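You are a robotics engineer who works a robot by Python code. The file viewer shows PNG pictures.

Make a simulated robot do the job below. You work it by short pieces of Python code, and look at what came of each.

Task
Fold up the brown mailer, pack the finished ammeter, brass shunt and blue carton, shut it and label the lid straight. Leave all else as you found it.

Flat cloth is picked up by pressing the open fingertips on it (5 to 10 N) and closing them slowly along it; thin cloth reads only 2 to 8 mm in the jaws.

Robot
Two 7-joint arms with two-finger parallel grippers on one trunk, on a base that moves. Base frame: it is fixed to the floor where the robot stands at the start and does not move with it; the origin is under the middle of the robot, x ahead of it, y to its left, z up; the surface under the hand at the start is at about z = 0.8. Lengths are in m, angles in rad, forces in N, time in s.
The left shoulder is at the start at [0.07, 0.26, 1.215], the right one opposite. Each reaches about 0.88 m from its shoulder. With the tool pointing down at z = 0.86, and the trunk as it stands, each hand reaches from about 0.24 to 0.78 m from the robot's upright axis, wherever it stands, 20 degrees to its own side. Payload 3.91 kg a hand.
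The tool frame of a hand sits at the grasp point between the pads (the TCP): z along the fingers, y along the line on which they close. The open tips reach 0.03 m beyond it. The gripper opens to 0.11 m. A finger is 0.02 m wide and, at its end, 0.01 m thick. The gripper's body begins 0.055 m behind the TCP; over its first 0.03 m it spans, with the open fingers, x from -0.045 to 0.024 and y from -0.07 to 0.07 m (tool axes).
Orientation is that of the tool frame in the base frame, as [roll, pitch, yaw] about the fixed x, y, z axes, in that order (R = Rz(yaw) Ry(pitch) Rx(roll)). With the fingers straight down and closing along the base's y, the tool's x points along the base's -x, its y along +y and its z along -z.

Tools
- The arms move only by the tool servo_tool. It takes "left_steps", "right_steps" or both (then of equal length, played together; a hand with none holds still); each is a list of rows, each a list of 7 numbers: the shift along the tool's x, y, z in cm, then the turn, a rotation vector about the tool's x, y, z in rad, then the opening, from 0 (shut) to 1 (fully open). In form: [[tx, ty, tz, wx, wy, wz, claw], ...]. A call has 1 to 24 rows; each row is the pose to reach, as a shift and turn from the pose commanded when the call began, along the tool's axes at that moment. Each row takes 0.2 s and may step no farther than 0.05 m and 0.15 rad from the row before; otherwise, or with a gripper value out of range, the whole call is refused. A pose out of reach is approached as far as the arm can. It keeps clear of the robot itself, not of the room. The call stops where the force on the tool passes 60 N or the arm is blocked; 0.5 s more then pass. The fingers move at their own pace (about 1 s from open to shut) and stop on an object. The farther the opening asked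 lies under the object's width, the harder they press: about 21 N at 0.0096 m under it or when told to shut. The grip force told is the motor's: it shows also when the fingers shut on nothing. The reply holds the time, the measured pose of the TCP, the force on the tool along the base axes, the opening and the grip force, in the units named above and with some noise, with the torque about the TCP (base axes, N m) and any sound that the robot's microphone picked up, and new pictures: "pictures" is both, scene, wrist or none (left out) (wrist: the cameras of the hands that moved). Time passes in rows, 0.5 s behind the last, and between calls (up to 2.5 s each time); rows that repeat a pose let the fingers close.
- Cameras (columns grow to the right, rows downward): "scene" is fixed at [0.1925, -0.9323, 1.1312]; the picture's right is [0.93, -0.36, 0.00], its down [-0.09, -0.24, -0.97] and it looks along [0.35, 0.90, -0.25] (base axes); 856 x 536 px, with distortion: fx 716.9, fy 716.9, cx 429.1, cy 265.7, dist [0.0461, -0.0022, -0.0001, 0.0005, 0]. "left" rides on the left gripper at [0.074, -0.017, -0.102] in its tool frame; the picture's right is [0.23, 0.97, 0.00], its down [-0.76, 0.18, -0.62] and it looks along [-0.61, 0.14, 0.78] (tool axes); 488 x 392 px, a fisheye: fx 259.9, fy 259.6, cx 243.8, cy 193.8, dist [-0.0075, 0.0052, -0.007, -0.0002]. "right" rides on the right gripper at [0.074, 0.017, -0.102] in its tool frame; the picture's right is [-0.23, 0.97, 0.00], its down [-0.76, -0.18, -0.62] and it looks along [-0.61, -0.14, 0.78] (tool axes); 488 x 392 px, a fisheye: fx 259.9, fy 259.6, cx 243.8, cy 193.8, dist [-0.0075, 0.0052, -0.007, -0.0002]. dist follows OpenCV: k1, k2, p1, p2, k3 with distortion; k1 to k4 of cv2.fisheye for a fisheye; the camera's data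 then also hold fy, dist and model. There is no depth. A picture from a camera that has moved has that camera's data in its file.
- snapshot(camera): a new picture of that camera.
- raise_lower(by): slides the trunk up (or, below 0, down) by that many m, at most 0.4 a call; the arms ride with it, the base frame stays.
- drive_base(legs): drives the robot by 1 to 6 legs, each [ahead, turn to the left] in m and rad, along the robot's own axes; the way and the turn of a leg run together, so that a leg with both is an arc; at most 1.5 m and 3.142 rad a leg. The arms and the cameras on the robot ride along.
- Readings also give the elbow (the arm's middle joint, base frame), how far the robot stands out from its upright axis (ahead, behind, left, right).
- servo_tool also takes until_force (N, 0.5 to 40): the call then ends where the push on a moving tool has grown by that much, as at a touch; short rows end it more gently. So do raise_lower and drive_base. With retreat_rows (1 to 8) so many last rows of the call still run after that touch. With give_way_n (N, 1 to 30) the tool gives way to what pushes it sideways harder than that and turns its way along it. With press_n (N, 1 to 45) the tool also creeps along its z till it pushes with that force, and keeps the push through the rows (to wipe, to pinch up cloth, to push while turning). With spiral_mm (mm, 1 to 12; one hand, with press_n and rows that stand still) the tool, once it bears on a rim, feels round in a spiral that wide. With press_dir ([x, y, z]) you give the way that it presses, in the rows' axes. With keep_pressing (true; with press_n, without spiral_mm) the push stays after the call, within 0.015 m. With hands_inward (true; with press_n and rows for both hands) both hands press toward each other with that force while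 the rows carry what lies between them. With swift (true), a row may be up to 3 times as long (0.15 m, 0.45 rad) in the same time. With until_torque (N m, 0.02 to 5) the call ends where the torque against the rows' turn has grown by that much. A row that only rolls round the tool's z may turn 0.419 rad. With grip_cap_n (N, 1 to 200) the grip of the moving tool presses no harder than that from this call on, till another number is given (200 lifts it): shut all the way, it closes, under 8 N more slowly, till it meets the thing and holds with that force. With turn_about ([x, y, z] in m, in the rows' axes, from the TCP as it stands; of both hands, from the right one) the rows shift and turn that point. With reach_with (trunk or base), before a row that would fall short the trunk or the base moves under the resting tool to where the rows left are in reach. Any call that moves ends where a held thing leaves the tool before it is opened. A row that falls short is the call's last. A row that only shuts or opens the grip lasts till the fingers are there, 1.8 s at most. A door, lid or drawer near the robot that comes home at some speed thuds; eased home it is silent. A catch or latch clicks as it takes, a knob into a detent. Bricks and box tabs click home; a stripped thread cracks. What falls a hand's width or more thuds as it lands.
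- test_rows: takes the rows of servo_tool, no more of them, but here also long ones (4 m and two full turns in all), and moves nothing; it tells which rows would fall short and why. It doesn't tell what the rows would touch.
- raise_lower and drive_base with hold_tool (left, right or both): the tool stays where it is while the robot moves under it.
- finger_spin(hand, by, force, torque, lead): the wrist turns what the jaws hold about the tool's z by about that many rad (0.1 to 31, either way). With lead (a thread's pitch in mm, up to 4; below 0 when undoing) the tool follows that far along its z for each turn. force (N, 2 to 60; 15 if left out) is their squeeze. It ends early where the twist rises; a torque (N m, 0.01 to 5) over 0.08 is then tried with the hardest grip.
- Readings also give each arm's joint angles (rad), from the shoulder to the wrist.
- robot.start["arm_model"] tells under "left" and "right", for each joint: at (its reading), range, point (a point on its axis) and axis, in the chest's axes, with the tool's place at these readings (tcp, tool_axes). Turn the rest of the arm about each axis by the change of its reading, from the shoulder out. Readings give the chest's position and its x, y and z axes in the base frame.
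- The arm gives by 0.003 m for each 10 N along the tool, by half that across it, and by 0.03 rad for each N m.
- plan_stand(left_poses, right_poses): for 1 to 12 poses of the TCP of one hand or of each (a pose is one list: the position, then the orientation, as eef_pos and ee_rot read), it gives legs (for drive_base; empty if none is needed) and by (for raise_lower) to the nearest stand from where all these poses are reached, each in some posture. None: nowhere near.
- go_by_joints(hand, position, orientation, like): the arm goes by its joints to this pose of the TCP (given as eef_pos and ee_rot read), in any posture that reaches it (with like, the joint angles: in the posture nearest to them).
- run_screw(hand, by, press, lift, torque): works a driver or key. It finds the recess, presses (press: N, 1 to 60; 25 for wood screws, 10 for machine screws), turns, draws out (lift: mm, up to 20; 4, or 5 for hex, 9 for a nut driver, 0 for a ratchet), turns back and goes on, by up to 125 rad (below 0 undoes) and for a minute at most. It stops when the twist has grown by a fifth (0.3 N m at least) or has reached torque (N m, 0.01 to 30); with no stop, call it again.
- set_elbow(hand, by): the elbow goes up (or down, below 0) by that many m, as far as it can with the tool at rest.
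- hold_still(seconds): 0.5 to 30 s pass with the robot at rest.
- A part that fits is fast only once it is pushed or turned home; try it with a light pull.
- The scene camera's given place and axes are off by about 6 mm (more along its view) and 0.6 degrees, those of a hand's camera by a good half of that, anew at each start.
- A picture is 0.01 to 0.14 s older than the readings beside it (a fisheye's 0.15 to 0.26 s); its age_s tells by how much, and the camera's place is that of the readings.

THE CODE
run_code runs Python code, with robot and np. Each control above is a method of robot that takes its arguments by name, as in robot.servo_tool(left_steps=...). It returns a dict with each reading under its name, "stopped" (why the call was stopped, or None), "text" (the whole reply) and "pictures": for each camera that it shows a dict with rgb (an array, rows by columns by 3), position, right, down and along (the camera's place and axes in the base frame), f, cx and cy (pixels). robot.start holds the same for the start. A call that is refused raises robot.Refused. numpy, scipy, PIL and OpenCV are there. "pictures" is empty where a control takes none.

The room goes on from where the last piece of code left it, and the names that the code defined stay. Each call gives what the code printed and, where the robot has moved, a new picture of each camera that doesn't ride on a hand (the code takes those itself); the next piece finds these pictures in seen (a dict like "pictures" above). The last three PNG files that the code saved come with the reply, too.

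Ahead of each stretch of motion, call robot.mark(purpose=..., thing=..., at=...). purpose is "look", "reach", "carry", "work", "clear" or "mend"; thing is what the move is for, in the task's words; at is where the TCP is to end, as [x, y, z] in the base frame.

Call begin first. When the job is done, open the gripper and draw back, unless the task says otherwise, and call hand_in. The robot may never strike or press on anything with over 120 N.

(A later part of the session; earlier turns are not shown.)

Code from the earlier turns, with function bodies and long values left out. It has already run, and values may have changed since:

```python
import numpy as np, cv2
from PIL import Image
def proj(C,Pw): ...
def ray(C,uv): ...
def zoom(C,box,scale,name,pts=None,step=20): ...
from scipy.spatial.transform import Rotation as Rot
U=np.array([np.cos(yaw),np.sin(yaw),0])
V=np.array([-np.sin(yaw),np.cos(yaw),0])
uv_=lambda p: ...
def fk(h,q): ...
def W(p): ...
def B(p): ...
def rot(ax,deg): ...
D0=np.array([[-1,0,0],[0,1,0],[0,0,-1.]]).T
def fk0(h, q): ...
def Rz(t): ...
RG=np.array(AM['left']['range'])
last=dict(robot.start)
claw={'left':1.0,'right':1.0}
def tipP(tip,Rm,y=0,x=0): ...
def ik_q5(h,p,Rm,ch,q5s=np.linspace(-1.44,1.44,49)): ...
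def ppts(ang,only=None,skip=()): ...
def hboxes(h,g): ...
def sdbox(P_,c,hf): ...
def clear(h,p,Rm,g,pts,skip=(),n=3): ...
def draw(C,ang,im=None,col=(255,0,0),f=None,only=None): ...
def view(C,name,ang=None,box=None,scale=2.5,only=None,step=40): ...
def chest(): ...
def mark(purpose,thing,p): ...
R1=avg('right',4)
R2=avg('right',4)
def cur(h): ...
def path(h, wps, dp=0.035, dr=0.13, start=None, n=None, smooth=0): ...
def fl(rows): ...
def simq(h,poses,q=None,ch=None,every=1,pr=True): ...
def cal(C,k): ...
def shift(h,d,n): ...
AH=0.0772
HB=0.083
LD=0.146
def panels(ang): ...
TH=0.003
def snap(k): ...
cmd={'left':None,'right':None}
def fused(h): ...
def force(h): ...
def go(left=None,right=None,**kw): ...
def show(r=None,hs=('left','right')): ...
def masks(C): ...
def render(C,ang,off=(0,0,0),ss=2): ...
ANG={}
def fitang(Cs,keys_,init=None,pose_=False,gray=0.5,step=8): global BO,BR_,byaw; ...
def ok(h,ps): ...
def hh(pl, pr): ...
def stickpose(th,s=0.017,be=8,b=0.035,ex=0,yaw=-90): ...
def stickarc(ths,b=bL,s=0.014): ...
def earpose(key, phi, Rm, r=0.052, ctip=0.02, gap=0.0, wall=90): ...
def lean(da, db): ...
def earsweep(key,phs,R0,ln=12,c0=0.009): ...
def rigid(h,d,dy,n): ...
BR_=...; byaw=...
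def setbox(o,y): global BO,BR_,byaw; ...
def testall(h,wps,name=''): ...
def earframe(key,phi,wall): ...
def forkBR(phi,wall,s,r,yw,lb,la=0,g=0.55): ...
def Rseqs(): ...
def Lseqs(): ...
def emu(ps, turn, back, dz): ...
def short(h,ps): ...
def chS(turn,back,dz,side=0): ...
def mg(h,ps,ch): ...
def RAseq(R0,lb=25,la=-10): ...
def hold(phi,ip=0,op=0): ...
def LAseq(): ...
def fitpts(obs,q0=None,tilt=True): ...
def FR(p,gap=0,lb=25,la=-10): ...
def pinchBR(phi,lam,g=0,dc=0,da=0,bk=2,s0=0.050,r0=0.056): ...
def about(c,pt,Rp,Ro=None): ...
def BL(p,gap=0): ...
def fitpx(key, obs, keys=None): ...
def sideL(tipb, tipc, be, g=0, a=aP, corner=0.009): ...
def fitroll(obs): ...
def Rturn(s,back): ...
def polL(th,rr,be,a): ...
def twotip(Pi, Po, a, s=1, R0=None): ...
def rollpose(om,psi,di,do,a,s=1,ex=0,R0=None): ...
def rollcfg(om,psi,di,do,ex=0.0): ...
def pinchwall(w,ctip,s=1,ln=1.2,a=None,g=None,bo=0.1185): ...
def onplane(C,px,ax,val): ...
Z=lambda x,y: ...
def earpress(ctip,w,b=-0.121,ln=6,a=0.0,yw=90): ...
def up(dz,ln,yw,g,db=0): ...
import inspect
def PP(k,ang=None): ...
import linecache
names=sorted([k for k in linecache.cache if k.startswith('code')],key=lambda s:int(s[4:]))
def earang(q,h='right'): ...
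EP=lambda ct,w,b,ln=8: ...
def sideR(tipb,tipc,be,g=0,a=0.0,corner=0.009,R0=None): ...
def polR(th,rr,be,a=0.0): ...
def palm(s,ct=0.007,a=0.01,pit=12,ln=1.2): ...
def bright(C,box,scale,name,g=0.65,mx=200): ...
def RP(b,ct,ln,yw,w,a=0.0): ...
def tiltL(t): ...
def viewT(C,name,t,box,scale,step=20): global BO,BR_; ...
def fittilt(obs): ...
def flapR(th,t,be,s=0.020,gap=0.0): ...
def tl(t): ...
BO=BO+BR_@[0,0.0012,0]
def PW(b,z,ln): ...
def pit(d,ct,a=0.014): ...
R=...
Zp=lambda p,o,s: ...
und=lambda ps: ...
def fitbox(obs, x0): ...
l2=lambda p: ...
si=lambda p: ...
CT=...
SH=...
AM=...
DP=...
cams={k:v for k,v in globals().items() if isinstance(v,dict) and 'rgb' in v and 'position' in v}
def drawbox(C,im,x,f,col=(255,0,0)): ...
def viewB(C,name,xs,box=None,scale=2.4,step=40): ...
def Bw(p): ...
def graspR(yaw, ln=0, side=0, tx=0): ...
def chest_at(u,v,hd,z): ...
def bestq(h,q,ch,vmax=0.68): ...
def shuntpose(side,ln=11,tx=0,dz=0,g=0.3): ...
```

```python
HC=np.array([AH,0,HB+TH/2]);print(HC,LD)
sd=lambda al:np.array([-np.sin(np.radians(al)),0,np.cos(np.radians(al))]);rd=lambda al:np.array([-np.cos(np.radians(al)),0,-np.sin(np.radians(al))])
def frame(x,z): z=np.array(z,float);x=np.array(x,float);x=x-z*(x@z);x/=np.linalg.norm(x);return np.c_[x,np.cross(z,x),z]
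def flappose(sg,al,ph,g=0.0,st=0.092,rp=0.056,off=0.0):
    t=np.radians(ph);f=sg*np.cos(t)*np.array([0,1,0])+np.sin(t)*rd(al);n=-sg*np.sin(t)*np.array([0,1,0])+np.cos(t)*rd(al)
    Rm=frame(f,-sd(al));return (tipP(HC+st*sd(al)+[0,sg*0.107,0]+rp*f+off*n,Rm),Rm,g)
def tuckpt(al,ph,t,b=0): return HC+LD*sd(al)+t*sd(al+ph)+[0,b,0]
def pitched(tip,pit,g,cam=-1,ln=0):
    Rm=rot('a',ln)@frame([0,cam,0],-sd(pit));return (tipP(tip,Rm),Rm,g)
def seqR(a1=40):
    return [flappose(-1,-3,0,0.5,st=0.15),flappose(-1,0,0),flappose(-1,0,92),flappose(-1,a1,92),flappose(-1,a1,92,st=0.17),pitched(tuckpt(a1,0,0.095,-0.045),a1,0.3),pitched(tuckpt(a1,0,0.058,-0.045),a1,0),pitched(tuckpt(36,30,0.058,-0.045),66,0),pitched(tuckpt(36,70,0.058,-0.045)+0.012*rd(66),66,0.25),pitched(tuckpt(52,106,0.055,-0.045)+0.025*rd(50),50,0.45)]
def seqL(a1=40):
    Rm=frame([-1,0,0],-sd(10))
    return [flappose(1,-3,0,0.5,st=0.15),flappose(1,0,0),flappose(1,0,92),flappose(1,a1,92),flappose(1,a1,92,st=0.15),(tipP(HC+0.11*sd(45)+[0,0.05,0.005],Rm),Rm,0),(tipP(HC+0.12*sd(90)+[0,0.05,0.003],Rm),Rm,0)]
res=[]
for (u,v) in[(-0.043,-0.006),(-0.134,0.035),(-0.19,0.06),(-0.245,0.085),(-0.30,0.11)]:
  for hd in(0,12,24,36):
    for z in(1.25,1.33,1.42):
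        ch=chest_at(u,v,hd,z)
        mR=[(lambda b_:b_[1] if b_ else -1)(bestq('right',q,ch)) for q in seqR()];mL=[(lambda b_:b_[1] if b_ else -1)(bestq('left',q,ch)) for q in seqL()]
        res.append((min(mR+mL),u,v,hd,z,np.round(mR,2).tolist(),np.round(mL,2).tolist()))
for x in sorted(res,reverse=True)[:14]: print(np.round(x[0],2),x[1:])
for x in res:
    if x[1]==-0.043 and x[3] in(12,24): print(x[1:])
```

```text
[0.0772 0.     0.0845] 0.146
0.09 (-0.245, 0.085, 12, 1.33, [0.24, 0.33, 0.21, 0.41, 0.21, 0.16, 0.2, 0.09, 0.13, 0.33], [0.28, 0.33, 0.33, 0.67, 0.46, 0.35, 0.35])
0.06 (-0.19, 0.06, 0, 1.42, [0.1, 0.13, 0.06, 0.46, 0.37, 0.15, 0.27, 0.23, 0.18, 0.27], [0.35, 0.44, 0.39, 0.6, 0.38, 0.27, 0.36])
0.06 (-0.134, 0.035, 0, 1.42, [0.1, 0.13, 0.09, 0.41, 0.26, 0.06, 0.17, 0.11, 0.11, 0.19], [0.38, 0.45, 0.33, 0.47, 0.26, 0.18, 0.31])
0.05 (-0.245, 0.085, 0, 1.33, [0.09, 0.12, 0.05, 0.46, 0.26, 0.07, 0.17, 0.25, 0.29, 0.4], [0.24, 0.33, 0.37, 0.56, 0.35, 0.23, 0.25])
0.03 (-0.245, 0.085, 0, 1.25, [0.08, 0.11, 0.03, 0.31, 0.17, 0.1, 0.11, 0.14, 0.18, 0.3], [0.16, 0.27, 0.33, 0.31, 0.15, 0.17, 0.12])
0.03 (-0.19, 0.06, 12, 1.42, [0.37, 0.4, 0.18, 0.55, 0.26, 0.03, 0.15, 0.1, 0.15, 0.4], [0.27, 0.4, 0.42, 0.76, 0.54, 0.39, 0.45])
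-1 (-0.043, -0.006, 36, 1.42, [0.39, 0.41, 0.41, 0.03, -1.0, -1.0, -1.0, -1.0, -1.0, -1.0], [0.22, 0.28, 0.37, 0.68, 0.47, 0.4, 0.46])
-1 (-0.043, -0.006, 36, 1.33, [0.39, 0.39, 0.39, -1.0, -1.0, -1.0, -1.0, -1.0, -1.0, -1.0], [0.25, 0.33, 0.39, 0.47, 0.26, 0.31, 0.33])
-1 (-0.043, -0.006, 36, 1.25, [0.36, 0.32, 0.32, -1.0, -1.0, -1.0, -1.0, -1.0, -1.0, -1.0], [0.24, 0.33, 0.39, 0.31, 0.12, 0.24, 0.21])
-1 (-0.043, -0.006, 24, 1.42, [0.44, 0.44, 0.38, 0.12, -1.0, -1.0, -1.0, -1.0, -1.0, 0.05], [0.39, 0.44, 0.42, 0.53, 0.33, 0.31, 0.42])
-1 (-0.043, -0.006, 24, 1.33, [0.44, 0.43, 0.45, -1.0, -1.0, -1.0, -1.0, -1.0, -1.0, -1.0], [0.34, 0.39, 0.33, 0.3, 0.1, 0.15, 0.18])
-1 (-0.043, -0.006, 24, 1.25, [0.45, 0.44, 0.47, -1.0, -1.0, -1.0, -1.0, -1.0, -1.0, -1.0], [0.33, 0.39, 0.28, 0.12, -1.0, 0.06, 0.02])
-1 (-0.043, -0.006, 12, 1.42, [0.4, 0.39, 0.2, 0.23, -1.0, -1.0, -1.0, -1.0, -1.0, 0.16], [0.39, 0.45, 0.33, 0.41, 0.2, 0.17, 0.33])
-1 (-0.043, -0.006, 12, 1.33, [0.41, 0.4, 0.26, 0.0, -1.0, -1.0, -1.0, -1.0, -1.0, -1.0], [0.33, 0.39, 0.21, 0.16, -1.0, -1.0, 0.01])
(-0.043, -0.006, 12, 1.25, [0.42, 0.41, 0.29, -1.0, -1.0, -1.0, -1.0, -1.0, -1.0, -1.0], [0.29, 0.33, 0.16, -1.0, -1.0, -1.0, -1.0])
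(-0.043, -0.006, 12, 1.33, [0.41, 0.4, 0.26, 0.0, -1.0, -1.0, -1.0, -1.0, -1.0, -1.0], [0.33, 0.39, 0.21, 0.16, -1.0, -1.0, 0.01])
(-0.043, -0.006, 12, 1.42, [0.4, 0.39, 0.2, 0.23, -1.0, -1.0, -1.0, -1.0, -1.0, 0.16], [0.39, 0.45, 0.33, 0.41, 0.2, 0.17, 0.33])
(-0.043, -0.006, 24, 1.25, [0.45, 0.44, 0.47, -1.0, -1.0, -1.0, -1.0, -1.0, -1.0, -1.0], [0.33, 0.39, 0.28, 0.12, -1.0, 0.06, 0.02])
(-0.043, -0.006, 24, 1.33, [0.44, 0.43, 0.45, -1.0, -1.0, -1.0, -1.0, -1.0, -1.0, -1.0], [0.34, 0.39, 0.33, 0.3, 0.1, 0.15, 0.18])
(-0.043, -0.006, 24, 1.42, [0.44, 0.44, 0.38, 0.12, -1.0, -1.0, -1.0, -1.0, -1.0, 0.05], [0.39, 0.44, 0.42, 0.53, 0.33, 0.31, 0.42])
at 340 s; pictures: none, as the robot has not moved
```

```python
def pitched(tip,pit,g,cam=-1,gam=0):
    # cam: the camera's side (+1 left, -1 right); gam: the body swung toward that side within the pads' plane
    z=-sd(pit)*np.cos(np.radians(gam))-np.array([0,cam,0])*np.sin(np.radians(gam));Rm=frame([0,cam,0] if abs(gam)<80 else -sd(pit)*np.sign(gam),z);return (tipP(tip,Rm),Rm,g)
def seqT(sg,a1=40,gam=0,pm=66,cam=None):
    b=sg*0.045;cam=cam or sg;gm=gam*sg*cam
    return [flappose(sg,-3,0,0.5,st=0.15),flappose(sg,0,0),flappose(sg,0,92),flappose(sg,a1,92),flappose(sg,a1,92,st=0.17),pitched(tuckpt(a1,0,0.095,b),a1,0.3,cam,gm),pitched(tuckpt(a1,0,0.058,b),a1,0,cam,gm),pitched(tuckpt(36,pm-36,0.058,b),pm,0,cam,gm),pitched(tuckpt(36,70,0.058,b)+0.012*rd(pm),pm,0.25,cam,gm),pitched(tuckpt(52,106,0.055,b)+0.025*rd(50),50,0.45,cam,gm)]
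def seqP(sg,a1=40):
    Rm=rot('a',-sg*12)@frame([-1,0,0],-sd(10))
    return [flappose(sg,-3,0,0.5,st=0.15),flappose(sg,0,0),flappose(sg,0,92),flappose(sg,a1,92),flappose(sg,a1,92,st=0.15),(tipP(HC+0.11*sd(45)+[0,sg*0.06,0.005],Rm),Rm,0),(tipP(HC+0.12*sd(90)+[0,sg*0.06,0.003],Rm),Rm,0)]
mg=lambda h,seq,ch:[(lambda b_:round(b_[1],2) if b_ else -1)(bestq(h,q,ch)) for q in seq]
res=[]
for (u,v) in[(-0.134,0.035),(-0.19,0.06),(-0.245,0.085),(-0.30,0.11)]:
  for hd in(6,18,30):
    for z in(1.33,1.42):
        ch=chest_at(u,v,hd,z)
        pR=mg('right',seqP(-1),ch);pL=mg('left',seqP(1),ch)
        for nm,h,sg,gam,po in(('L0','left',1,0,pR),('L15','left',1,15,pR),('R25','right',-1,25,pL),('R45','right',-1,45,pL)):
            m=mg(h,seqT(sg,gam=gam),ch);res.append((min(m+po),nm,u,v,hd,z,m,po))
for x in sorted(res,reverse=True)[:22]: print(x[:6],np.array(x[6]),np.array(x[7]))
```

```text
(np.float64(0.22), 'R45', -0.19, 0.06, 6, 1.42) [0.22 0.25 0.24 0.56 0.32 0.5  0.62 0.68 0.77 0.75] [0.33 0.4  0.42 0.67 0.46 0.48 0.59]
(np.float64(0.22), 'R25', -0.19, 0.06, 6, 1.42) [0.22 0.25 0.24 0.56 0.32 0.46 0.6  0.53 0.56 0.61] [0.33 0.4  0.42 0.67 0.46 0.48 0.59]
(np.float64(0.21), 'L0', -0.19, 0.06, 6, 1.42) [0.33 0.4  0.42 0.67 0.39 0.21 0.34 0.41 0.55 0.66] [0.22 0.25 0.24 0.56 0.38 0.27 0.39]
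(np.float64(0.2), 'R45', -0.245, 0.085, 6, 1.42) [0.23 0.25 0.2  0.6  0.43 0.61 0.74 0.76 0.82 0.78] [0.39 0.45 0.39 0.85 0.63 0.52 0.63]
(np.float64(0.2), 'R25', -0.245, 0.085, 6, 1.42) [0.23 0.25 0.2  0.6  0.43 0.57 0.69 0.66 0.65 0.67] [0.39 0.45 0.39 0.85 0.63 0.52 0.63]
(np.float64(0.2), 'L15', -0.19, 0.06, 6, 1.42) [0.33 0.4  0.42 0.67 0.39 0.2  0.34 0.4  0.54 0.65] [0.22 0.25 0.24 0.56 0.38 0.27 0.39]
(np.float64(0.2), 'L15', -0.245, 0.085, 6, 1.42) [0.39 0.45 0.39 0.85 0.56 0.39 0.52 0.54 0.67 0.78] [0.23 0.25 0.2  0.6  0.51 0.39 0.43]
(np.float64(0.2), 'L0', -0.245, 0.085, 6, 1.42) [0.39 0.45 0.39 0.85 0.56 0.33 0.44 0.56 0.63 0.78] [0.23 0.25 0.2  0.6  0.51 0.39 0.43]
(np.float64(0.14), 'L15', -0.134, 0.035, 18, 1.42) [0.33 0.39 0.44 0.67 0.39 0.2  0.34 0.4  0.54 0.65] [0.4  0.45 0.14 0.35 0.16 0.24 0.29]
(np.float64(0.14), 'L0', -0.134, 0.035, 18, 1.42) [0.33 0.39 0.44 0.67 0.39 0.19 0.33 0.39 0.53 0.65] [0.4  0.45 0.14 0.35 0.16 0.24 0.29]
(np.float64(0.13), 'R45', -0.245, 0.085, 6, 1.33) [0.22 0.25 0.23 0.46 0.2  0.46 0.58 0.54 0.64 0.76] [0.13 0.27 0.38 0.64 0.43 0.39 0.45]
(np.float64(0.13), 'R25', -0.245, 0.085, 6, 1.33) [0.22 0.25 0.23 0.46 0.2  0.45 0.55 0.52 0.61 0.7 ] [0.13 0.27 0.38 0.64 0.43 0.39 0.45]
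(np.float64(0.13), 'L15', -0.245, 0.085, 6, 1.33) [0.13 0.27 0.38 0.64 0.36 0.25 0.37 0.32 0.42 0.52] [0.22 0.25 0.23 0.46 0.27 0.24 0.27]
(np.float64(0.13), 'L0', -0.245, 0.085, 6, 1.33) [0.13 0.27 0.38 0.64 0.36 0.28 0.34 0.34 0.44 0.56] [0.22 0.25 0.23 0.46 0.27 0.24 0.27]
(np.float64(0.12), 'R45', -0.134, 0.035, 6, 1.42) [0.3  0.32 0.12 0.46 0.2  0.41 0.53 0.62 0.7  0.7 ] [0.38 0.45 0.37 0.53 0.32 0.45 0.59]
(np.float64(0.12), 'R25', -0.134, 0.035, 6, 1.42) [0.3  0.32 0.12 0.46 0.2  0.44 0.53 0.42 0.45 0.52] [0.38 0.45 0.37 0.53 0.32 0.45 0.59]
(np.float64(0.1), 'R45', -0.19, 0.06, 18, 1.42) [0.39 0.43 0.1  0.47 0.22 0.33 0.46 0.54 0.69 0.82] [0.28 0.31 0.36 0.85 0.62 0.56 0.63]
(np.float64(0.1), 'R25', -0.19, 0.06, 18, 1.42) [0.39 0.43 0.1  0.47 0.22 0.32 0.43 0.53 0.57 0.69] [0.28 0.31 0.36 0.85 0.62 0.56 0.63]
(np.float64(0.1), 'L15', -0.19, 0.06, 18, 1.42) [0.28 0.31 0.36 0.85 0.56 0.39 0.52 0.54 0.67 0.77] [0.39 0.43 0.1  0.47 0.28 0.26 0.32]
(np.float64(0.1), 'L0', -0.19, 0.06, 18, 1.42) [0.28 0.31 0.36 0.85 0.56 0.35 0.46 0.55 0.66 0.69] [0.39 0.43 0.1  0.47 0.28 0.26 0.32]
(np.float64(0.09), 'R45', -0.134, 0.035, 18, 1.42) [0.4  0.45 0.14 0.35 0.09 0.26 0.38 0.5  0.64 0.78] [0.33 0.39 0.44 0.67 0.46 0.51 0.63]
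(np.float64(0.09), 'R45', -0.19, 0.06, 6, 1.33) [0.26 0.32 0.15 0.34 0.09 0.34 0.46 0.45 0.56 0.67] [0.27 0.36 0.33 0.47 0.26 0.33 0.39]
at 340 s; pictures: none, as the robot has not moved
```

```python
def armclear(h,q,ch,pts):
    cp,cR=ch;pp,RR,P_,axs=fk0(h,q);P_=np.array([B(cp+cR@p) for p in P_]);Q=np.vstack(list(pts.values()));o=[]
    for nm,i,j,rad in(('upper',1,3,.065),('fore',3,4,.058),('wr',4,5,.05),('wr2',5,6,.048)):
        d=P_[j]-P_[i];t=np.clip((Q-P_[i])@d/(d@d),0,1);o.append((round(float(np.linalg.norm(Q-P_[i]-t[:,None]*d,axis=1).min()-rad),3),nm))
    return min(o)
ANG.update(front=89.5)
PT=ppts(ANG)
def cartonpose(dz=0,g=0.75):
    Rm=graspR(CT[2],0,1);return (tipP(Bw([CT[0],CT[1],0.802+dz]),Rm),Rm,g)
def ammpose(dz=0,g=1.0):
    Rm=graspR(AM[2]+np.pi/2,0,1);return (tipP(Bw([AM[0],AM[1],0.802+dz]),Rm),Rm,g)
print(ammpose()[0],ammpose()[1][:,0],cartonpose()[0],cartonpose()[1][:,0],shuntpose(1)[0])
RRm=rot('c',90)@D0
ammput=lambda dz=0,g=0:(tipP([0.003,-0.060,0.005+dz],RRm),RRm,g)
seq=[(cur('right')[0]+[0,-0.01,0.11],rot('a',10)@D0,0.3),ammpose(0.08),ammpose(),ammpose(0.12),ammput(0.115),ammput()]
q=None;st=cur('right')
for i,s_ in enumerate(seq):
    print(i,end='');q=simq('right',path('right',[s_],start=st,dp=0.02,dr=0.1),q=q,every=99)[-1];st=s_
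testall('right',seq)
for hd,z in((-20,1.28),(-25,1.30),(-30,1.32),(-35,1.35),(-42,1.38)):
    ch=chest_at(-0.043,-0.006,hd,z);print('hd',hd,z)
    for side in(1,-1):
        Rp=graspR(byaw,11,side);put=(tipP([0.03,0.04,0.008],Rp),Rp,0)
        b0=bestq('left',shuntpose(side),ch);b1=bestq('left',put,ch)
        print('  shunt',side,b0 and (b0[0].round(2),armclear('left',b0[0],ch,PT)),b1 and b1[0].round(2))
    b0=bestq('left',cartonpose(),ch);b1=bestq('left',(tipP([-0.03,0.045,0.007],D0),D0,0),ch)
    print('  carton',b0 and (b0[0].round(2),armclear('left',b0[0],ch,PT)),b1 and b1[0].round(2))
```

```text
[ 0.03257006 -0.43602729  0.032     ] [-0.90498095 -0.42545209  0.        ] [0.25653805 0.237118   0.032     ] [-0.77700217  0.62949791  0.        ] [0.37421607 0.18605307 0.03444882]
0   5 e0.024 [ 1.    0.11 -1.37  1.56 -1.45 -0.56  2.98] el [ 0.4  -0.18  1.18]
1   15 e0.000 [ 1.01  0.81 -1.53  1.91 -1.34 -0.48  2.34] el [ 0.38 -0.43  1.23]
2   3 e0.000 [ 0.87  0.75 -1.56  1.68 -1.12 -0.54  2.1 ] el [ 0.36 -0.42  1.19]
3   5 e0.000 [ 1.15  0.83 -1.61  2.02 -1.37 -0.41  2.46] el [ 0.39 -0.44  1.27]
4   18 e0.000 [ 1.3  -0.21 -1.81  1.29 -1.33 -0.21  1.69] el [ 0.4  -0.06  1.28]
5   5 e0.000 [ 1.09 -0.29 -1.96  0.93 -1.1  -0.22  1.43] el [ 0.35 -0.04  1.21]
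 right hand would fall short: row 1, 2 (row 1: joint 5, 7 at its end (1 is at the shoulder); short by 0.036 m and 0.087 rad; another posture of the arm reaches the last pose; with reach_with the robot looks for a place from which the rows are in reach)
hd -20 1.28
  shunt 1 (array([ 0.72,  0.56,  0.6 ,  0.66, -0.42, -1.37, -1.85]), (-0.014, 'fore')) [ 0.76  1.21 -1.42  2.29 -1.2  -0.79  1.33]
  shunt -1 (array([ 0.72,  0.56,  0.6 ,  0.66, -0.42, -1.37,  1.29]), (-0.014, 'fore')) [ 0.76  1.21 -1.42  2.29 -1.2  -0.79 -1.81]
  carton (array([ 1.32,  1.13, -1.98,  1.01, -0.96,  0.23,  1.27]), (0.079, 'fore')) [ 1.28 -0.14  2.15  2.34  1.32 -0.63  2.91]
hd -25 1.3
  shunt 1 (array([ 0.61,  0.6 ,  0.74,  0.69, -0.42, -1.36, -1.89]), (-0.015, 'fore')) [ 0.08  1.22 -0.72  2.26 -1.2  -0.85  1.17]
  shunt -1 (array([ 0.61,  0.6 ,  0.74,  0.69, -0.42, -1.36,  1.26]), (-0.015, 'fore')) [ 0.08  1.22 -0.72  2.26 -1.2  -0.85 -1.98]
  carton (array([ 1.17,  1.24, -1.88,  1.03, -0.9 ,  0.22,  1.27]), (0.08, 'fore')) [ 1.22  0.    2.23  2.31  1.32 -0.7   2.86]
hd -30 1.32
  shunt 1 (array([ 0.5 ,  0.63,  0.9 ,  0.7 , -0.36, -1.34, -1.98]), (-0.025, 'fore')) [-0.46  1.11 -0.17  2.23 -1.14 -0.89  0.95]
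  shunt -1 (array([ 0.5 ,  0.63,  0.9 ,  0.7 , -0.36, -1.34,  1.16]), (-0.025, 'fore')) [-0.46  1.11 -0.17  2.23 -1.14 -0.89 -2.2 ]
  carton (array([ 1.01,  1.33, -1.84,  1.04, -0.78,  0.26,  1.31]), (0.077, 'fore')) [-0.39  1.18 -0.33  2.27 -1.2  -0.75  2.69]
hd -35 1.35
  shunt 1 (array([ 0.45,  0.65,  1.07,  0.65, -0.06, -1.28, -2.33]), (-0.048, 'fore')) [-0.72  0.82  0.2   2.14 -1.08 -0.93  0.59]
  shunt -1 (array([ 0.46,  0.64,  1.07,  0.65,  0.  , -1.28,  0.75]), (-0.052, 'fore')) [-0.72  0.82  0.2   2.14 -1.08 -0.93 -2.55]
  carton (array([ 0.75,  1.36, -1.76,  0.99, -0.6 ,  0.33,  1.38]), (0.071, 'fore')) [-0.72  1.02 -0.03  2.18 -1.08 -0.79  2.44]
hd -42 1.38
  shunt 1 (array([ 0.62,  1.14, -2.08,  0.47,  0.  ,  0.63,  0.68]), (0.026, 'fore')) [ 0.26  1.39 -1.79  2.07  0.12 -0.81  0.74]
  shunt -1 (array([ 0.62,  1.14, -2.08,  0.47,  0.  ,  0.63, -2.46]), (0.026, 'fore')) [ 0.26  1.39 -1.79  2.07  0.12 -0.81 -2.4 ]
  carton (array([ 0.34,  1.37, -1.64,  0.92, -0.3 ,  0.44,  1.56]), (0.062, 'fore')) [-0.67  1.31 -0.66  2.1  -0.3  -0.72  2.35]
at 340 s; pictures: scene
```

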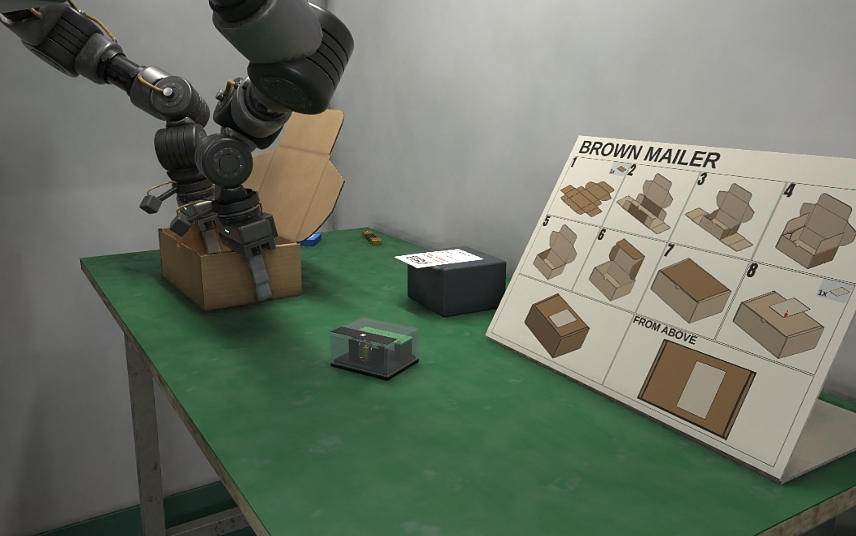

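```python
BO0=BO.copy();yaw0=byaw
Lw=(W(cur('left')[0]+[0,-0.08,0.12]),BR_@D0)
setbox(W(np.array([0.01,-0.08,0])),yaw0);PT=ppts(ANG);print(uv_(BO))
def runsim(h,st,seq,ch,q=None,pts=None,pr=True):
    out=[]
    for i,s_ in enumerate(seq):
        pp=path(h,[s_],start=st,dp=0.02,dr=0.1);qs=simq(h,pp,q=q,ch=ch,pr=False);q=qs[-1];st=s_;cp,cR=ch
        e=max(np.linalg.norm(cp+cR@fk0(h,qq)[0]-W(p_[0])) for qq,p_ in zip(qs,pp))
        m=min(np.minimum(qq-RG[:,0],RG[:,1]-qq).min() for qq in qs);ev=max((cp+cR@fk0(h,qq)[2][3])@V for qq in qs)
        cl=min(armclear(h,qq,ch,pts) for qq in qs) if pts else None;hc=min(clear(h,*p_,pts,n=1)[0] for p_ in pp) if pts else None
        if pr: print('  ',i,'e%.3f m%.2f'%(e,m),q.round(2),'elv%.2f'%ev,cl,hc)
    return q
for (u,v,hd,z) in((0,-0.003,-14,1.28),(0,-0.003,-20,1.31)):
    ch=chest_at(u,v,hd,z);print(u,v,hd,z);st=(B(Lw[0]),D0,0.3)
    q0=simq('left',[st]*3,ch=ch,pr=False)[-1];print(q0.round(2))
    for side in(1,-1):
        Rp=graspR(byaw,11,side);put=lambda dz:(tipP([0.03,0.04,0.008+dz],Rp),Rp,0.18);via=(np.array([0.04,0.26,0.14]),shuntpose(side)[1],0.3)
        print(' side',side);q=runsim('left',st,[via,shuntpose(side,dz=0.07),shuntpose(side),shuntpose(side,dz=0.07),via,(put(0.11)[0]+[-0.02,0,0],Rp,0.2),put(0)],ch,q0,PT)
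    pc=lambda dz:(tipP([-0.03,0.045,0.006+dz],D0),D0,0.58);via=(np.array([0.0,0.27,0.14]),cartonpose()[1],0.7)
    print(' carton');runsim('left',put(0.11),[via,cartonpose(0.06),cartonpose(),via,pc(0.11),pc(0)],ch,q,PT)
setbox(BO0,yaw0)
```

```text
[0.3684 0.1451 0.8   ]
0 -0.003 -14 1.28
[ 1.98  1.   -2.55  2.49 -0.94 -0.34  2.98]
 side 1
   0 e0.023 m0.02 [ 2.17  1.73 -2.44  2.35 -1.27 -0.36  0.59] elv0.60 (0.086, 'wr2') (0.0351, 'tip-', 'oL')
   1 e0.000 m0.10 [ 1.66  0.86 -2.42  1.02 -0.69  0.37  0.36] elv0.60 (0.065, 'wr2') (0.0322, 'aux', 'dL')
   2 e0.000 m0.15 [ 1.45  0.79 -2.39  0.85 -0.56  0.41  0.38] elv0.43 (0.121, 'fore') (0.1704, 'wrist', 'dL')
   3 e0.000 m0.16 [ 1.65  0.86 -2.41  1.02 -0.71  0.37  0.35] elv0.43 (0.13, 'fore') (0.1729, 'wrist', 'dL')
   4 e0.000 m0.15 [ 2.07  1.71 -2.36  2.35 -1.24 -0.37  0.59] elv0.60 (0.065, 'wr2') (0.0322, 'aux', 'dL')
   5 e0.048 m0.02 [ 1.85  0.39 -2.55  2.49 -0.93 -0.66  2.22] elv0.60 (0.078, 'wr2') (0.0245, 'tip-', 'iL')
   6 e0.029 m0.02 [ 1.54  0.5  -2.52  2.3  -0.84 -0.79  1.9 ] elv0.31 (0.061, 'wr2') (0.0016, 'tip-', 'base')
 side -1
   0 e0.027 m0.02 [-1.13  2.46 -0.91  2.49  1.04 -0.54  2.98] elv0.60 (0.087, 'wr2') (0.0347, 'body', 'dL')
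   1 e0.049 m0.02 [ 1.08  0.85 -0.77  0.66 -1.36 -0.45  2.73] elv0.59 (0.08, 'wr2') (0.023, 'cam', 'dL')
   2 e0.000 m0.15 [ 1.04  0.75 -0.82  0.44 -1.17 -0.37  2.55] elv0.43 (0.111, 'fore') (0.1682, 'cam', 'tuck')
   3 e0.000 m0.11 [ 1.09  0.85 -0.79  0.66 -1.36 -0.44  2.73] elv0.43 (0.122, 'fore') (0.1631, 'cam', 'tuck')
   4 e0.036 m0.02 [-0.71  1.06  0.72  2.22 -1.45 -0.36  2.98] elv0.58 (0.08, 'wr2') (0.023, 'cam', 'dL')
   5 e0.276 m0.02 [-1.13  2.5   0.34  2.49  1.45 -1.94  2.83] elv0.59 (0.055, 'wr2') (0.0245, 'tip+', 'iL')
   6 e0.291 m0.02 [-1.13  2.55 -0.13  2.49  1.24 -1.55  2.98] elv0.37 (0.056, 'wr2') (0.0016, 'tip+', 'base')
 carton
   0 e0.266 m0.02 [-0.83  2.37 -0.58  2.36  0.01 -0.29  1.83] elv0.48 (0.073, 'wr2') (0.0244, 'tip+', 'oL')
   1 e0.023 m0.02 [-1.13  2.35 -0.08  1.45 -0.22  0.4   1.9 ] elv0.45 (0.08, 'wr2') (0.0452, 'body', 'dL')
   2 e0.100 m0.02 [-1.13  2.34 -0.06  1.42 -0.14  0.33  1.92] elv0.44 (0.153, 'wr2') (0.1166, 'body', 'dL')
   3 e0.078 m0.02 [-0.62  2.14 -0.45  2.36 -0.39 -0.28  1.85] elv0.52 (0.069, 'wr2') (0.0429, 'body', 'dL')
   4 e0.061 m0.02 [-1.13  2.55  0.18  2.49 -0.32 -0.56  2.98] elv0.51 (0.09, 'wr2') (0.0263, 'tip-', 'oL')
   5 e0.140 m0.02 [-1.13  2.55  0.19  2.43 -0.23 -0.67  2.98] elv0.36 (0.067, 'wr2') (0.003, 'tip+', 'base')
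0 -0.003 -20 1.31
[ 1.86  1.18 -2.55  2.49 -0.96 -0.48  2.98]
 side 1
   0 e0.025 m0.02 [ 2.02  1.95 -2.33  2.32 -1.25 -0.43  0.44] elv0.59 (0.085, 'wr2') (0.0351, 'tip-', 'oL')
   1 e0.000 m0.09 [ 1.62  1.02 -2.44  1.08 -0.63  0.32  0.36] elv0.59 (0.065, 'wr2') (0.0322, 'aux', 'dL')
   2 e0.000 m0.13 [ 1.38  0.93 -2.4   0.9  -0.47  0.37  0.41] elv0.43 (0.126, 'fore') (0.1704, 'wrist', 'dL')
   3 e0.000 m0.15 [ 1.61  1.02 -2.42  1.07 -0.64  0.31  0.35] elv0.44 (0.135, 'fore') (0.1729, 'wrist', 'dL')
   4 e0.000 m0.14 [ 1.91  1.91 -2.28  2.32 -1.17 -0.43  0.44] elv0.59 (0.065, 'wr2') (0.0322, 'aux', 'dL')
   5 e0.049 m0.02 [ 1.69  0.52 -2.55  2.49 -1.03 -0.82  2.29] elv0.59 (0.081, 'wr2') (0.0245, 'tip-', 'iL')
   6 e0.029 m0.02 [ 1.39  0.67 -2.46  2.27 -0.84 -0.89  1.82] elv0.32 (0.049, 'fore') (0.0016, 'tip-', 'base')
 side -1
   0 e0.022 m0.02 [-1.13  2.23 -0.88  2.43  0.93 -0.56  2.98] elv0.57 (0.089, 'wr2') (0.0347, 'body', 'dL')
   1 e0.166 m0.02 [ 1.53  1.33 -1.94  1.32 -0.8   0.03  2.98] elv0.59 (0.085, 'wr2') (0.023, 'cam', 'dL')
   2 e0.000 m0.02 [ 1.    0.95 -1.31  0.66 -1.    0.01  2.9 ] elv0.44 (0.129, 'fore') (0.1682, 'cam', 'tuck')
   3 e0.000 m0.06 [ 1.04  1.06 -1.13  0.86 -1.19 -0.14  2.94] elv0.45 (0.14, 'fore') (0.1631, 'cam', 'tuck')
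   4 e0.028 m0.02 [-0.84  0.88  0.84  2.21 -1.45 -0.43  2.98] elv0.56 (0.076, 'wr2') (0.023, 'cam', 'dL')
   5 e0.270 m0.02 [-1.13  2.5  -0.08  2.49  1.39 -1.59  2.98] elv0.56 (0.051, 'wr2') (0.0245, 'tip+', 'iL')
   6 e0.308 m0.02 [-1.13  2.55 -0.14  2.49  1.11 -1.56  2.98] elv0.32 (0.054, 'wr2') (0.0016, 'tip+', 'base')
 carton
   0 e0.234 m0.02 [-0.92  2.26 -0.73  2.34  0.2  -0.36  1.73] elv0.44 (0.052, 'wr2') (0.0244, 'tip+', 'oL')
   1 e0.024 m0.02 [-1.13  2.18 -0.09  1.46 -0.24  0.33  1.84] elv0.46 (0.08, 'wr2') (0.0452, 'body', 'dL')
   2 e0.103 m0.02 [-1.13  2.16 -0.05  1.43 -0.17  0.28  1.85] elv0.44 (0.152, 'wr2') (0.1166, 'body', 'dL')
   3 e0.081 m0.02 [-0.57  2.04 -0.7   2.34 -0.24 -0.36  1.74] elv0.51 (0.069, 'wr2') (0.0429, 'body', 'dL')
   4 e0.084 m0.02 [-1.13  2.55  0.01  2.49 -0.14 -0.69  2.98] elv0.51 (0.084, 'wr2') (0.0263, 'tip-', 'oL')
   5 e0.175 m0.02 [-1.13  2.55  0.07  2.44 -0.09 -0.75  2.98] elv0.31 (0.064, 'wr2') (0.003, 'tip+', 'base')
at 340 s; pictures: none, as the robot has not moved
```

```python
def boxat(u,v,yaw=None): setbox(np.r_[u*np.array(U)[:2]+v*np.array(V)[:2],0.8],yaw0 if yaw is None else yaw)
def mb(h,q,ch):
    o=[x for x in ik_q5(h,W(q[0]),BR_@q[1],ch,np.linspace(-1.44,0.6,24)) if x[2]@V<0.68 and x[2][2]>0.95 and x[0][1]<1.8 and x[0][2]<-0.8]
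    return round(max(x[1] for x in o),2) if o else -1
def packseq():
    Rp=graspR(byaw,11,1);put=lambda dz:(tipP([0.03,0.04,0.008+dz],Rp),Rp,0.18)
    pc=lambda dz:(tipP([-0.03,0.045,0.006+dz],D0),D0,0.58)
    return [shuntpose(1),shuntpose(1,dz=0.06),(np.array([0.03,0.25,0.135]),shuntpose(1)[1],0.3),(put(0.095)[0]+[-0.01,0,0],Rp,0.2),put(0),cartonpose(),pc(0.095),pc(0)]
res=[]
for bu,bv in((0.40,0.145),(0.44,0.145),(0.47,0.145)):
    boxat(bu,bv);sq=packseq()
    for u in(-0.043,-0.02,0):
        for hd in(-8,-15,-22,-30):
            for z in(1.24,1.28,1.32,1.36):
                ch=chest_at(u,-0.004,hd,z);m0=mb('left',sq[0],ch)
                if m0>0:
                    m=[m0]+[mb('left',q,ch) for q in sq[1:]];res.append((min(m),bu,bv,u,hd,z,m))
for bu in(0.40,0.44,0.47):
    for x in sorted([x for x in res if x[1]==bu],reverse=True)[:5]: print(x[:6],np.array(x[6]))
setbox(BO0,yaw0)
```

```text
(np.float64(0.08), 0.4, 0.145, -0.02, -30, 1.36) [0.6  0.74 0.36 0.12 0.43 0.74 0.08 0.12]
(np.float64(0.07), 0.4, 0.145, -0.02, -22, 1.36) [0.37 0.64 0.38 0.19 0.49 0.65 0.07 0.1 ]
(np.float64(0.06), 0.4, 0.145, -0.02, -8, 1.24) [0.32 0.45 0.27 0.13 0.34 0.4  0.1  0.06]
(np.float64(0.05), 0.4, 0.145, 0, -30, 1.36) [0.75 0.74 0.32 0.07 0.39 0.82 0.05 0.08]
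(np.float64(0.04), 0.4, 0.145, 0, -8, 1.28) [0.44 0.48 0.27 0.13 0.38 0.47 0.1  0.04]
(np.float64(0.03), 0.44, 0.145, 0, -8, 1.32) [0.19 0.5  0.46 0.34 0.47 0.54 0.03 0.03]
(np.float64(0.02), 0.44, 0.145, -0.02, -22, 1.32) [0.58 0.57 0.41 0.2  0.47 0.58 0.04 0.02]
(np.float64(0.01), 0.44, 0.145, 0, -8, 1.24) [0.53 0.47 0.29 0.2  0.38 0.41 0.14 0.01]
(np.float64(0.01), 0.44, 0.145, -0.02, -15, 1.32) [0.31 0.56 0.46 0.3  0.47 0.56 0.01 0.04]
(np.float64(0.0), 0.44, 0.145, 0, -30, 1.36) [0.75 0.74 0.41 0.16 0.47 0.82 0.   0.17]
(np.float64(0.0), 0.47, 0.145, 0, -8, 1.28) [0.44 0.48 0.38 0.36 0.45 0.47 0.01 0.  ]
(-1, 0.47, 0.145, 0, -8, 1.32) [ 0.19  0.5   0.47  0.38  0.47  0.54 -1.    0.11]
(-1, 0.47, 0.145, 0, -8, 1.24) [ 0.53  0.47  0.3   0.3   0.38  0.41  0.04 -1.  ]
(-1, 0.47, 0.145, 0, -15, 1.36) [ 0.34  0.64  0.56  0.38  0.56  0.64 -1.    0.2 ]
(-1, 0.47, 0.145, 0, -15, 1.32) [ 0.55  0.56  0.47  0.33  0.47  0.56 -1.    0.07]
at 340 s; pictures: none, as the robot has not moved
```

```python
RLm=rot('c',-90)@D0
def cartonpose(dz=0,g=0.55):
    Rm=graspR(CT[2]-np.pi/2,0,1);return (tipP(Bw([CT[0],CT[1],0.802+dz]),Rm),Rm,g)
def packseq():
    Rp=graspR(byaw,11,1);put=lambda dz:(tipP([0.03,0.04,0.008+dz],Rp),Rp,0.18)
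    pc=lambda dz:(tipP([-0.028,0.045,0.006+dz],RLm),RLm,0.35)
    return [shuntpose(1),shuntpose(1,dz=0.06),(np.array([0.0,0.25,0.135]),shuntpose(1)[1],0.3),(put(0.095)[0]+[-0.01,0,0],Rp,0.2),put(0),cartonpose(),pc(0.095),pc(0)]
res=[]
boxat(0.45,0.155);sq=packseq();PT=ppts(ANG)
for u in(-0.043,-0.02,0):
    for hd in(-4,-8,-12,-16,-22):
        for z in(1.24,1.27,1.30,1.33):
            ch=chest_at(u,-0.004,hd,z);m0=mb('left',sq[0],ch)
            if m0>0:
                m=[m0]+[mb('left',q,ch) for q in sq[1:]];res.append((min(m),u,hd,z,m))
for x in sorted(res,reverse=True)[:8]: print(x[:4],np.array(x[4]))
print('items in new frame',shuntpose(1)[0],cartonpose()[0],ammpose()[0],Bw([0.548,0.06,0.872]))
Rp=rot('b',-13)@D0;st=(np.array([0.007,-0.114,0.036]),Rp,0)
seq=[(np.array([0.0,-0.125,0.135]),rot('a',10)@D0,0.3),ammpose(0.08),ammpose(),ammpose(0.11),ammput(0.10),ammput()]
q0=simq('right',[st]*3,pr=False)[-1];runsim('right',st,seq,chest(),q0,PT)
stL=(np.array([0.01,0.115,0.036]),rot('b',-11)@D0,0);print(simq('left',[stL]*3,pr=False)[-1].round(2))
setbox(BO0,yaw0)
d=BR_.T@(np.r_[0.45*np.array(U)[:2]+0.155*np.array(V)[:2],0.8]-BO0);print(d)
cmd['left']=cmd['right']=None
print(short('left',shift('left',d+[0,0,0.004],6)),short('right',shift('right',d+[0,0,0.004],6)))
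```

```text
(np.float64(0.3), 0, -8, 1.3) [0.35 0.53 0.38 0.32 0.47 0.47 0.3  0.43]
(np.float64(0.3), 0, -12, 1.33) [0.39 0.56 0.4  0.33 0.47 0.56 0.3  0.47]
(np.float64(0.3), -0.02, -16, 1.33) [0.3  0.55 0.42 0.34 0.52 0.56 0.31 0.47]
(np.float64(0.28), -0.02, -12, 1.3) [0.28 0.53 0.4  0.33 0.47 0.49 0.3  0.45]
(np.float64(0.27), 0, -4, 1.24) [0.35 0.47 0.29 0.29 0.38 0.4  0.27 0.38]
(np.float64(0.27), -0.02, -8, 1.24) [0.32 0.45 0.29 0.3  0.38 0.4  0.27 0.38]
(np.float64(0.27), -0.043, -22, 1.33) [0.27 0.54 0.45 0.33 0.56 0.58 0.3  0.49]
(np.float64(0.25), 0, -4, 1.27) [0.25 0.46 0.37 0.34 0.42 0.47 0.31 0.38]
items in new frame [0.28219156 0.26068363 0.03444882] [0.16451354 0.31174856 0.032     ] [-0.05945446 -0.36139673  0.032     ] [ 0.08965132 -0.19320016  0.072     ]
   0 e0.000 m0.16 [ 1.12  0.3  -1.49  1.5  -1.3  -0.38  2.84] elv-0.20 (0.055, 'wr2') (-0.0057, 'fin+', 'iR')
   1 e0.000 m0.15 [ 1.07  0.81 -1.62  1.92 -1.28 -0.46  2.36] elv-0.26 (0.108, 'wr2') (0.0202, 'tip+', 'oR')
   2 e0.000 m0.24 [ 0.93  0.75 -1.66  1.69 -1.07 -0.51  2.13] elv-0.42 (0.2, 'wr2') (0.1696, 'body', 'oR')
   3 e0.000 m0.14 [ 1.15  0.82 -1.65  2.   -1.33 -0.42  2.44] elv-0.42 (0.203, 'wr2') (0.1707, 'body', 'oR')
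   4 e0.000 m0.12 [ 1.3  -0.02 -1.8   1.2  -1.27 -0.17  1.4 ] elv-0.12 (0.101, 'wr2') (0.0192, 'tip-', 'iR')
   5 e0.000 m0.24 [ 1.13 -0.11 -1.92  0.87 -1.07 -0.15  1.2 ] elv-0.10 (0.05, 'wr2') (0.002, 'tip+', 'base')
[ 1.03  0.32 -1.64  1.21 -0.98 -0.49  2.14]
[ 0.09202451 -0.07463056  0.        ]
ok ok
at 340 s; pictures: scene
```

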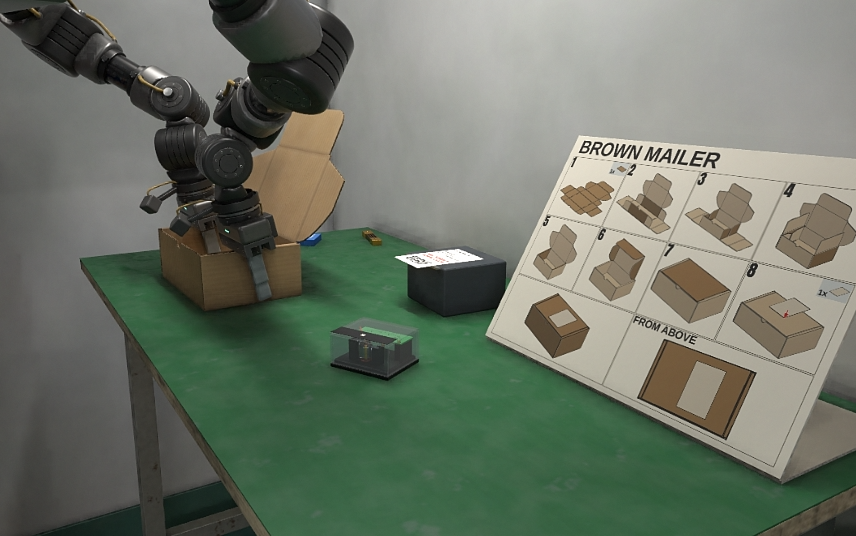

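```python
cL=cur('left');cR_=cur('right')
prof=[(0.0,0.6),(0.08,1),(0.27,1),(0.52,1),(0.77,1),(0.95,1),(1,0.5),(1,0)]
pl=[(cL[0]+d*s+[0,0,0.0015+0.003*z],cL[1],0) for s,z in prof]
pr=[(cR_[0]+d*s+[0,-0.001,(0.0072+0.003*z) if i else 0.007],cR_[1],0) for i,(s,z) in enumerate(prof)]
if ok('left',pl) and ok('right',pr):
    mark('carry','brown mailer',pr[-1][0]);r=go(left=pl+[pl[-1]],right=pr);show(r)
    setbox(W(d),byaw);cmd['left']=cmd['right']=None
    S=snap('S'); L=snap('L'); R=snap('R')
    fitang([S,L,R],['lid','dR','dL','tuck'],pose_=True,step=4);print(uv_(BO),np.degrees(byaw))
    view(bright(S,0,0,0),'s.png',ANG,(200,80,520,360),3.5,step=20)
```

```text
Traceback (most recent call last):
  File "code168", line 6, in <module>
    mark('carry','brown mailer',pr[-1][0]);r=go(left=pl+[pl[-1]],right=pr);show(r)
                                             ~~^^^^^^^^^^^^^^^^^^^^^^^^^^^
  File "code26", line 56, in go
    m=fused(h);t=(W(ps[-1][0]),BR_@ps[-1][1],0)
  File "code26", line 38, in fused
    cp,cR=chest();pp,RR,_,_=fk(h,last[h+'_joint angles'])
                            ~~^^^^^^^^^^^^^^^^^^^^^^^^^^^
  File "code7", line 9, in fk
    m=AM[h];Rm=np.eye(3);t=np.zeros(3);pts=[];axs=[]
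      ~~^^^
IndexError: only integers, slices (`:`), ellipsis (`...`), numpy.newaxis (`None`) and integer or boolean arrays are valid indices
at 342 s; pictures: scene
```

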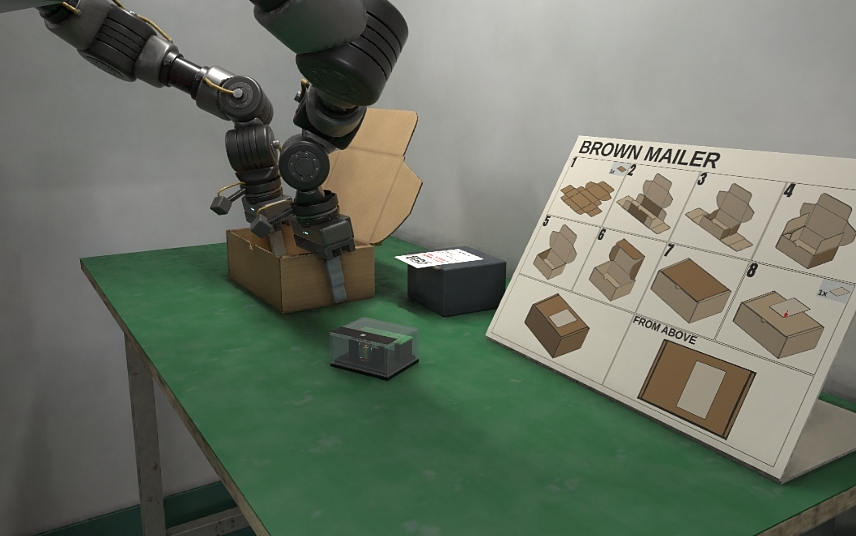

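```python
AMM=AM.copy();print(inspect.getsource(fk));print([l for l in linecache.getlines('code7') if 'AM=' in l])
AM=robot.start['arm_model']
def ammpose(dz=0,g=1.0):
    Rm=graspR(AMM[2]+np.pi/2,0,1);return (tipP(Bw([AMM[0],AMM[1],0.802+dz]),Rm),Rm,g)
import types
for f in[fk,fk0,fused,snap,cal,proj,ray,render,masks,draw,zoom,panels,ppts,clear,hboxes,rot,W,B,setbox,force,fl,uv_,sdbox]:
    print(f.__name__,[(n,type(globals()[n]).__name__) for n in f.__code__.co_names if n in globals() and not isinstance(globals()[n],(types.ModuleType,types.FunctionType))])
setbox(W(d),byaw);cmd['left']=cmd['right']=None;claw['left']=claw['right']=0
show(None)
S=snap('S'); L=snap('L'); R=snap('R')
fitang([S,L,R],['lid','dR','dL','tuck'],pose_=True,step=4);print(uv_(BO),np.degrees(byaw))
view(bright(S,0,0,0),'s.png',ANG,(200,80,520,360),3.5,step=20)
```

```text
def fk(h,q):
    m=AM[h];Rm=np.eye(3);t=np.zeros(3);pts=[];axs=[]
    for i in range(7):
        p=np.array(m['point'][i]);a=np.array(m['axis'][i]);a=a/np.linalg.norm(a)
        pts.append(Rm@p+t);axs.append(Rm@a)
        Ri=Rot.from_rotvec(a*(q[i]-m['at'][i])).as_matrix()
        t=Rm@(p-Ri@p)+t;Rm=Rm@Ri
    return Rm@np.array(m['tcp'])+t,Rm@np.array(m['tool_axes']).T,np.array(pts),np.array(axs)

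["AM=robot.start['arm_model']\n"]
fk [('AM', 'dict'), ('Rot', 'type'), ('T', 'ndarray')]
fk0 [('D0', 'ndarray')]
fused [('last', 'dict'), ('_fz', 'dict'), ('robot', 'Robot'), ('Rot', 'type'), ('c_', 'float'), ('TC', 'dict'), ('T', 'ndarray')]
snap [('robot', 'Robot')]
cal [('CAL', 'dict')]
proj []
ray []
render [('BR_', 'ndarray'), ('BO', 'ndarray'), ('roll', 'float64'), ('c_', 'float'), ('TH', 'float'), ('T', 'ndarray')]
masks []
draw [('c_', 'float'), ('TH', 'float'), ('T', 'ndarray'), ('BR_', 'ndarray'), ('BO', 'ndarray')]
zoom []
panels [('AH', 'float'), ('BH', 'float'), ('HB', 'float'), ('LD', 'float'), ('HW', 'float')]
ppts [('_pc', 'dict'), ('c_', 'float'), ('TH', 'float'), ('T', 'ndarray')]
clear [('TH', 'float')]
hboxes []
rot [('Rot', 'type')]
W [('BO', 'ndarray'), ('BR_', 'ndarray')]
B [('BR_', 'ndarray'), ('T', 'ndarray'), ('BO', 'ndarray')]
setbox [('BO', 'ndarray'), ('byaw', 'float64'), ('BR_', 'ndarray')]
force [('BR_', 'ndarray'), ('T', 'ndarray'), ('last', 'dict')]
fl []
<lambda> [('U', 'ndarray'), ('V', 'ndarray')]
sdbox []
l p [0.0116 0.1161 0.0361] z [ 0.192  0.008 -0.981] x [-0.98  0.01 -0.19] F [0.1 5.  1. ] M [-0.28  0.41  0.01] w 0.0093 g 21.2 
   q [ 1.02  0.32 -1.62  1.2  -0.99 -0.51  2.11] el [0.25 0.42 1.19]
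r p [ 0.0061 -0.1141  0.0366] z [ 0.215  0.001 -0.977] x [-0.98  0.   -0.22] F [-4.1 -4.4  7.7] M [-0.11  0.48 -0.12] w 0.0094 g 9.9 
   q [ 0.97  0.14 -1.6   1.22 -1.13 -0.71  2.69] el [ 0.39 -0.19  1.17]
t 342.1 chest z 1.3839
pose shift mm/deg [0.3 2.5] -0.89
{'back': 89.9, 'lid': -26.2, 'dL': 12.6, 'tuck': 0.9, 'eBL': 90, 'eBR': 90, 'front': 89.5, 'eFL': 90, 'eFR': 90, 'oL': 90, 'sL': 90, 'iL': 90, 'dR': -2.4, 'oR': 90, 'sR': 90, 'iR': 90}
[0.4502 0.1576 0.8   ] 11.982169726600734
at 342 s; pictures: s.png
```

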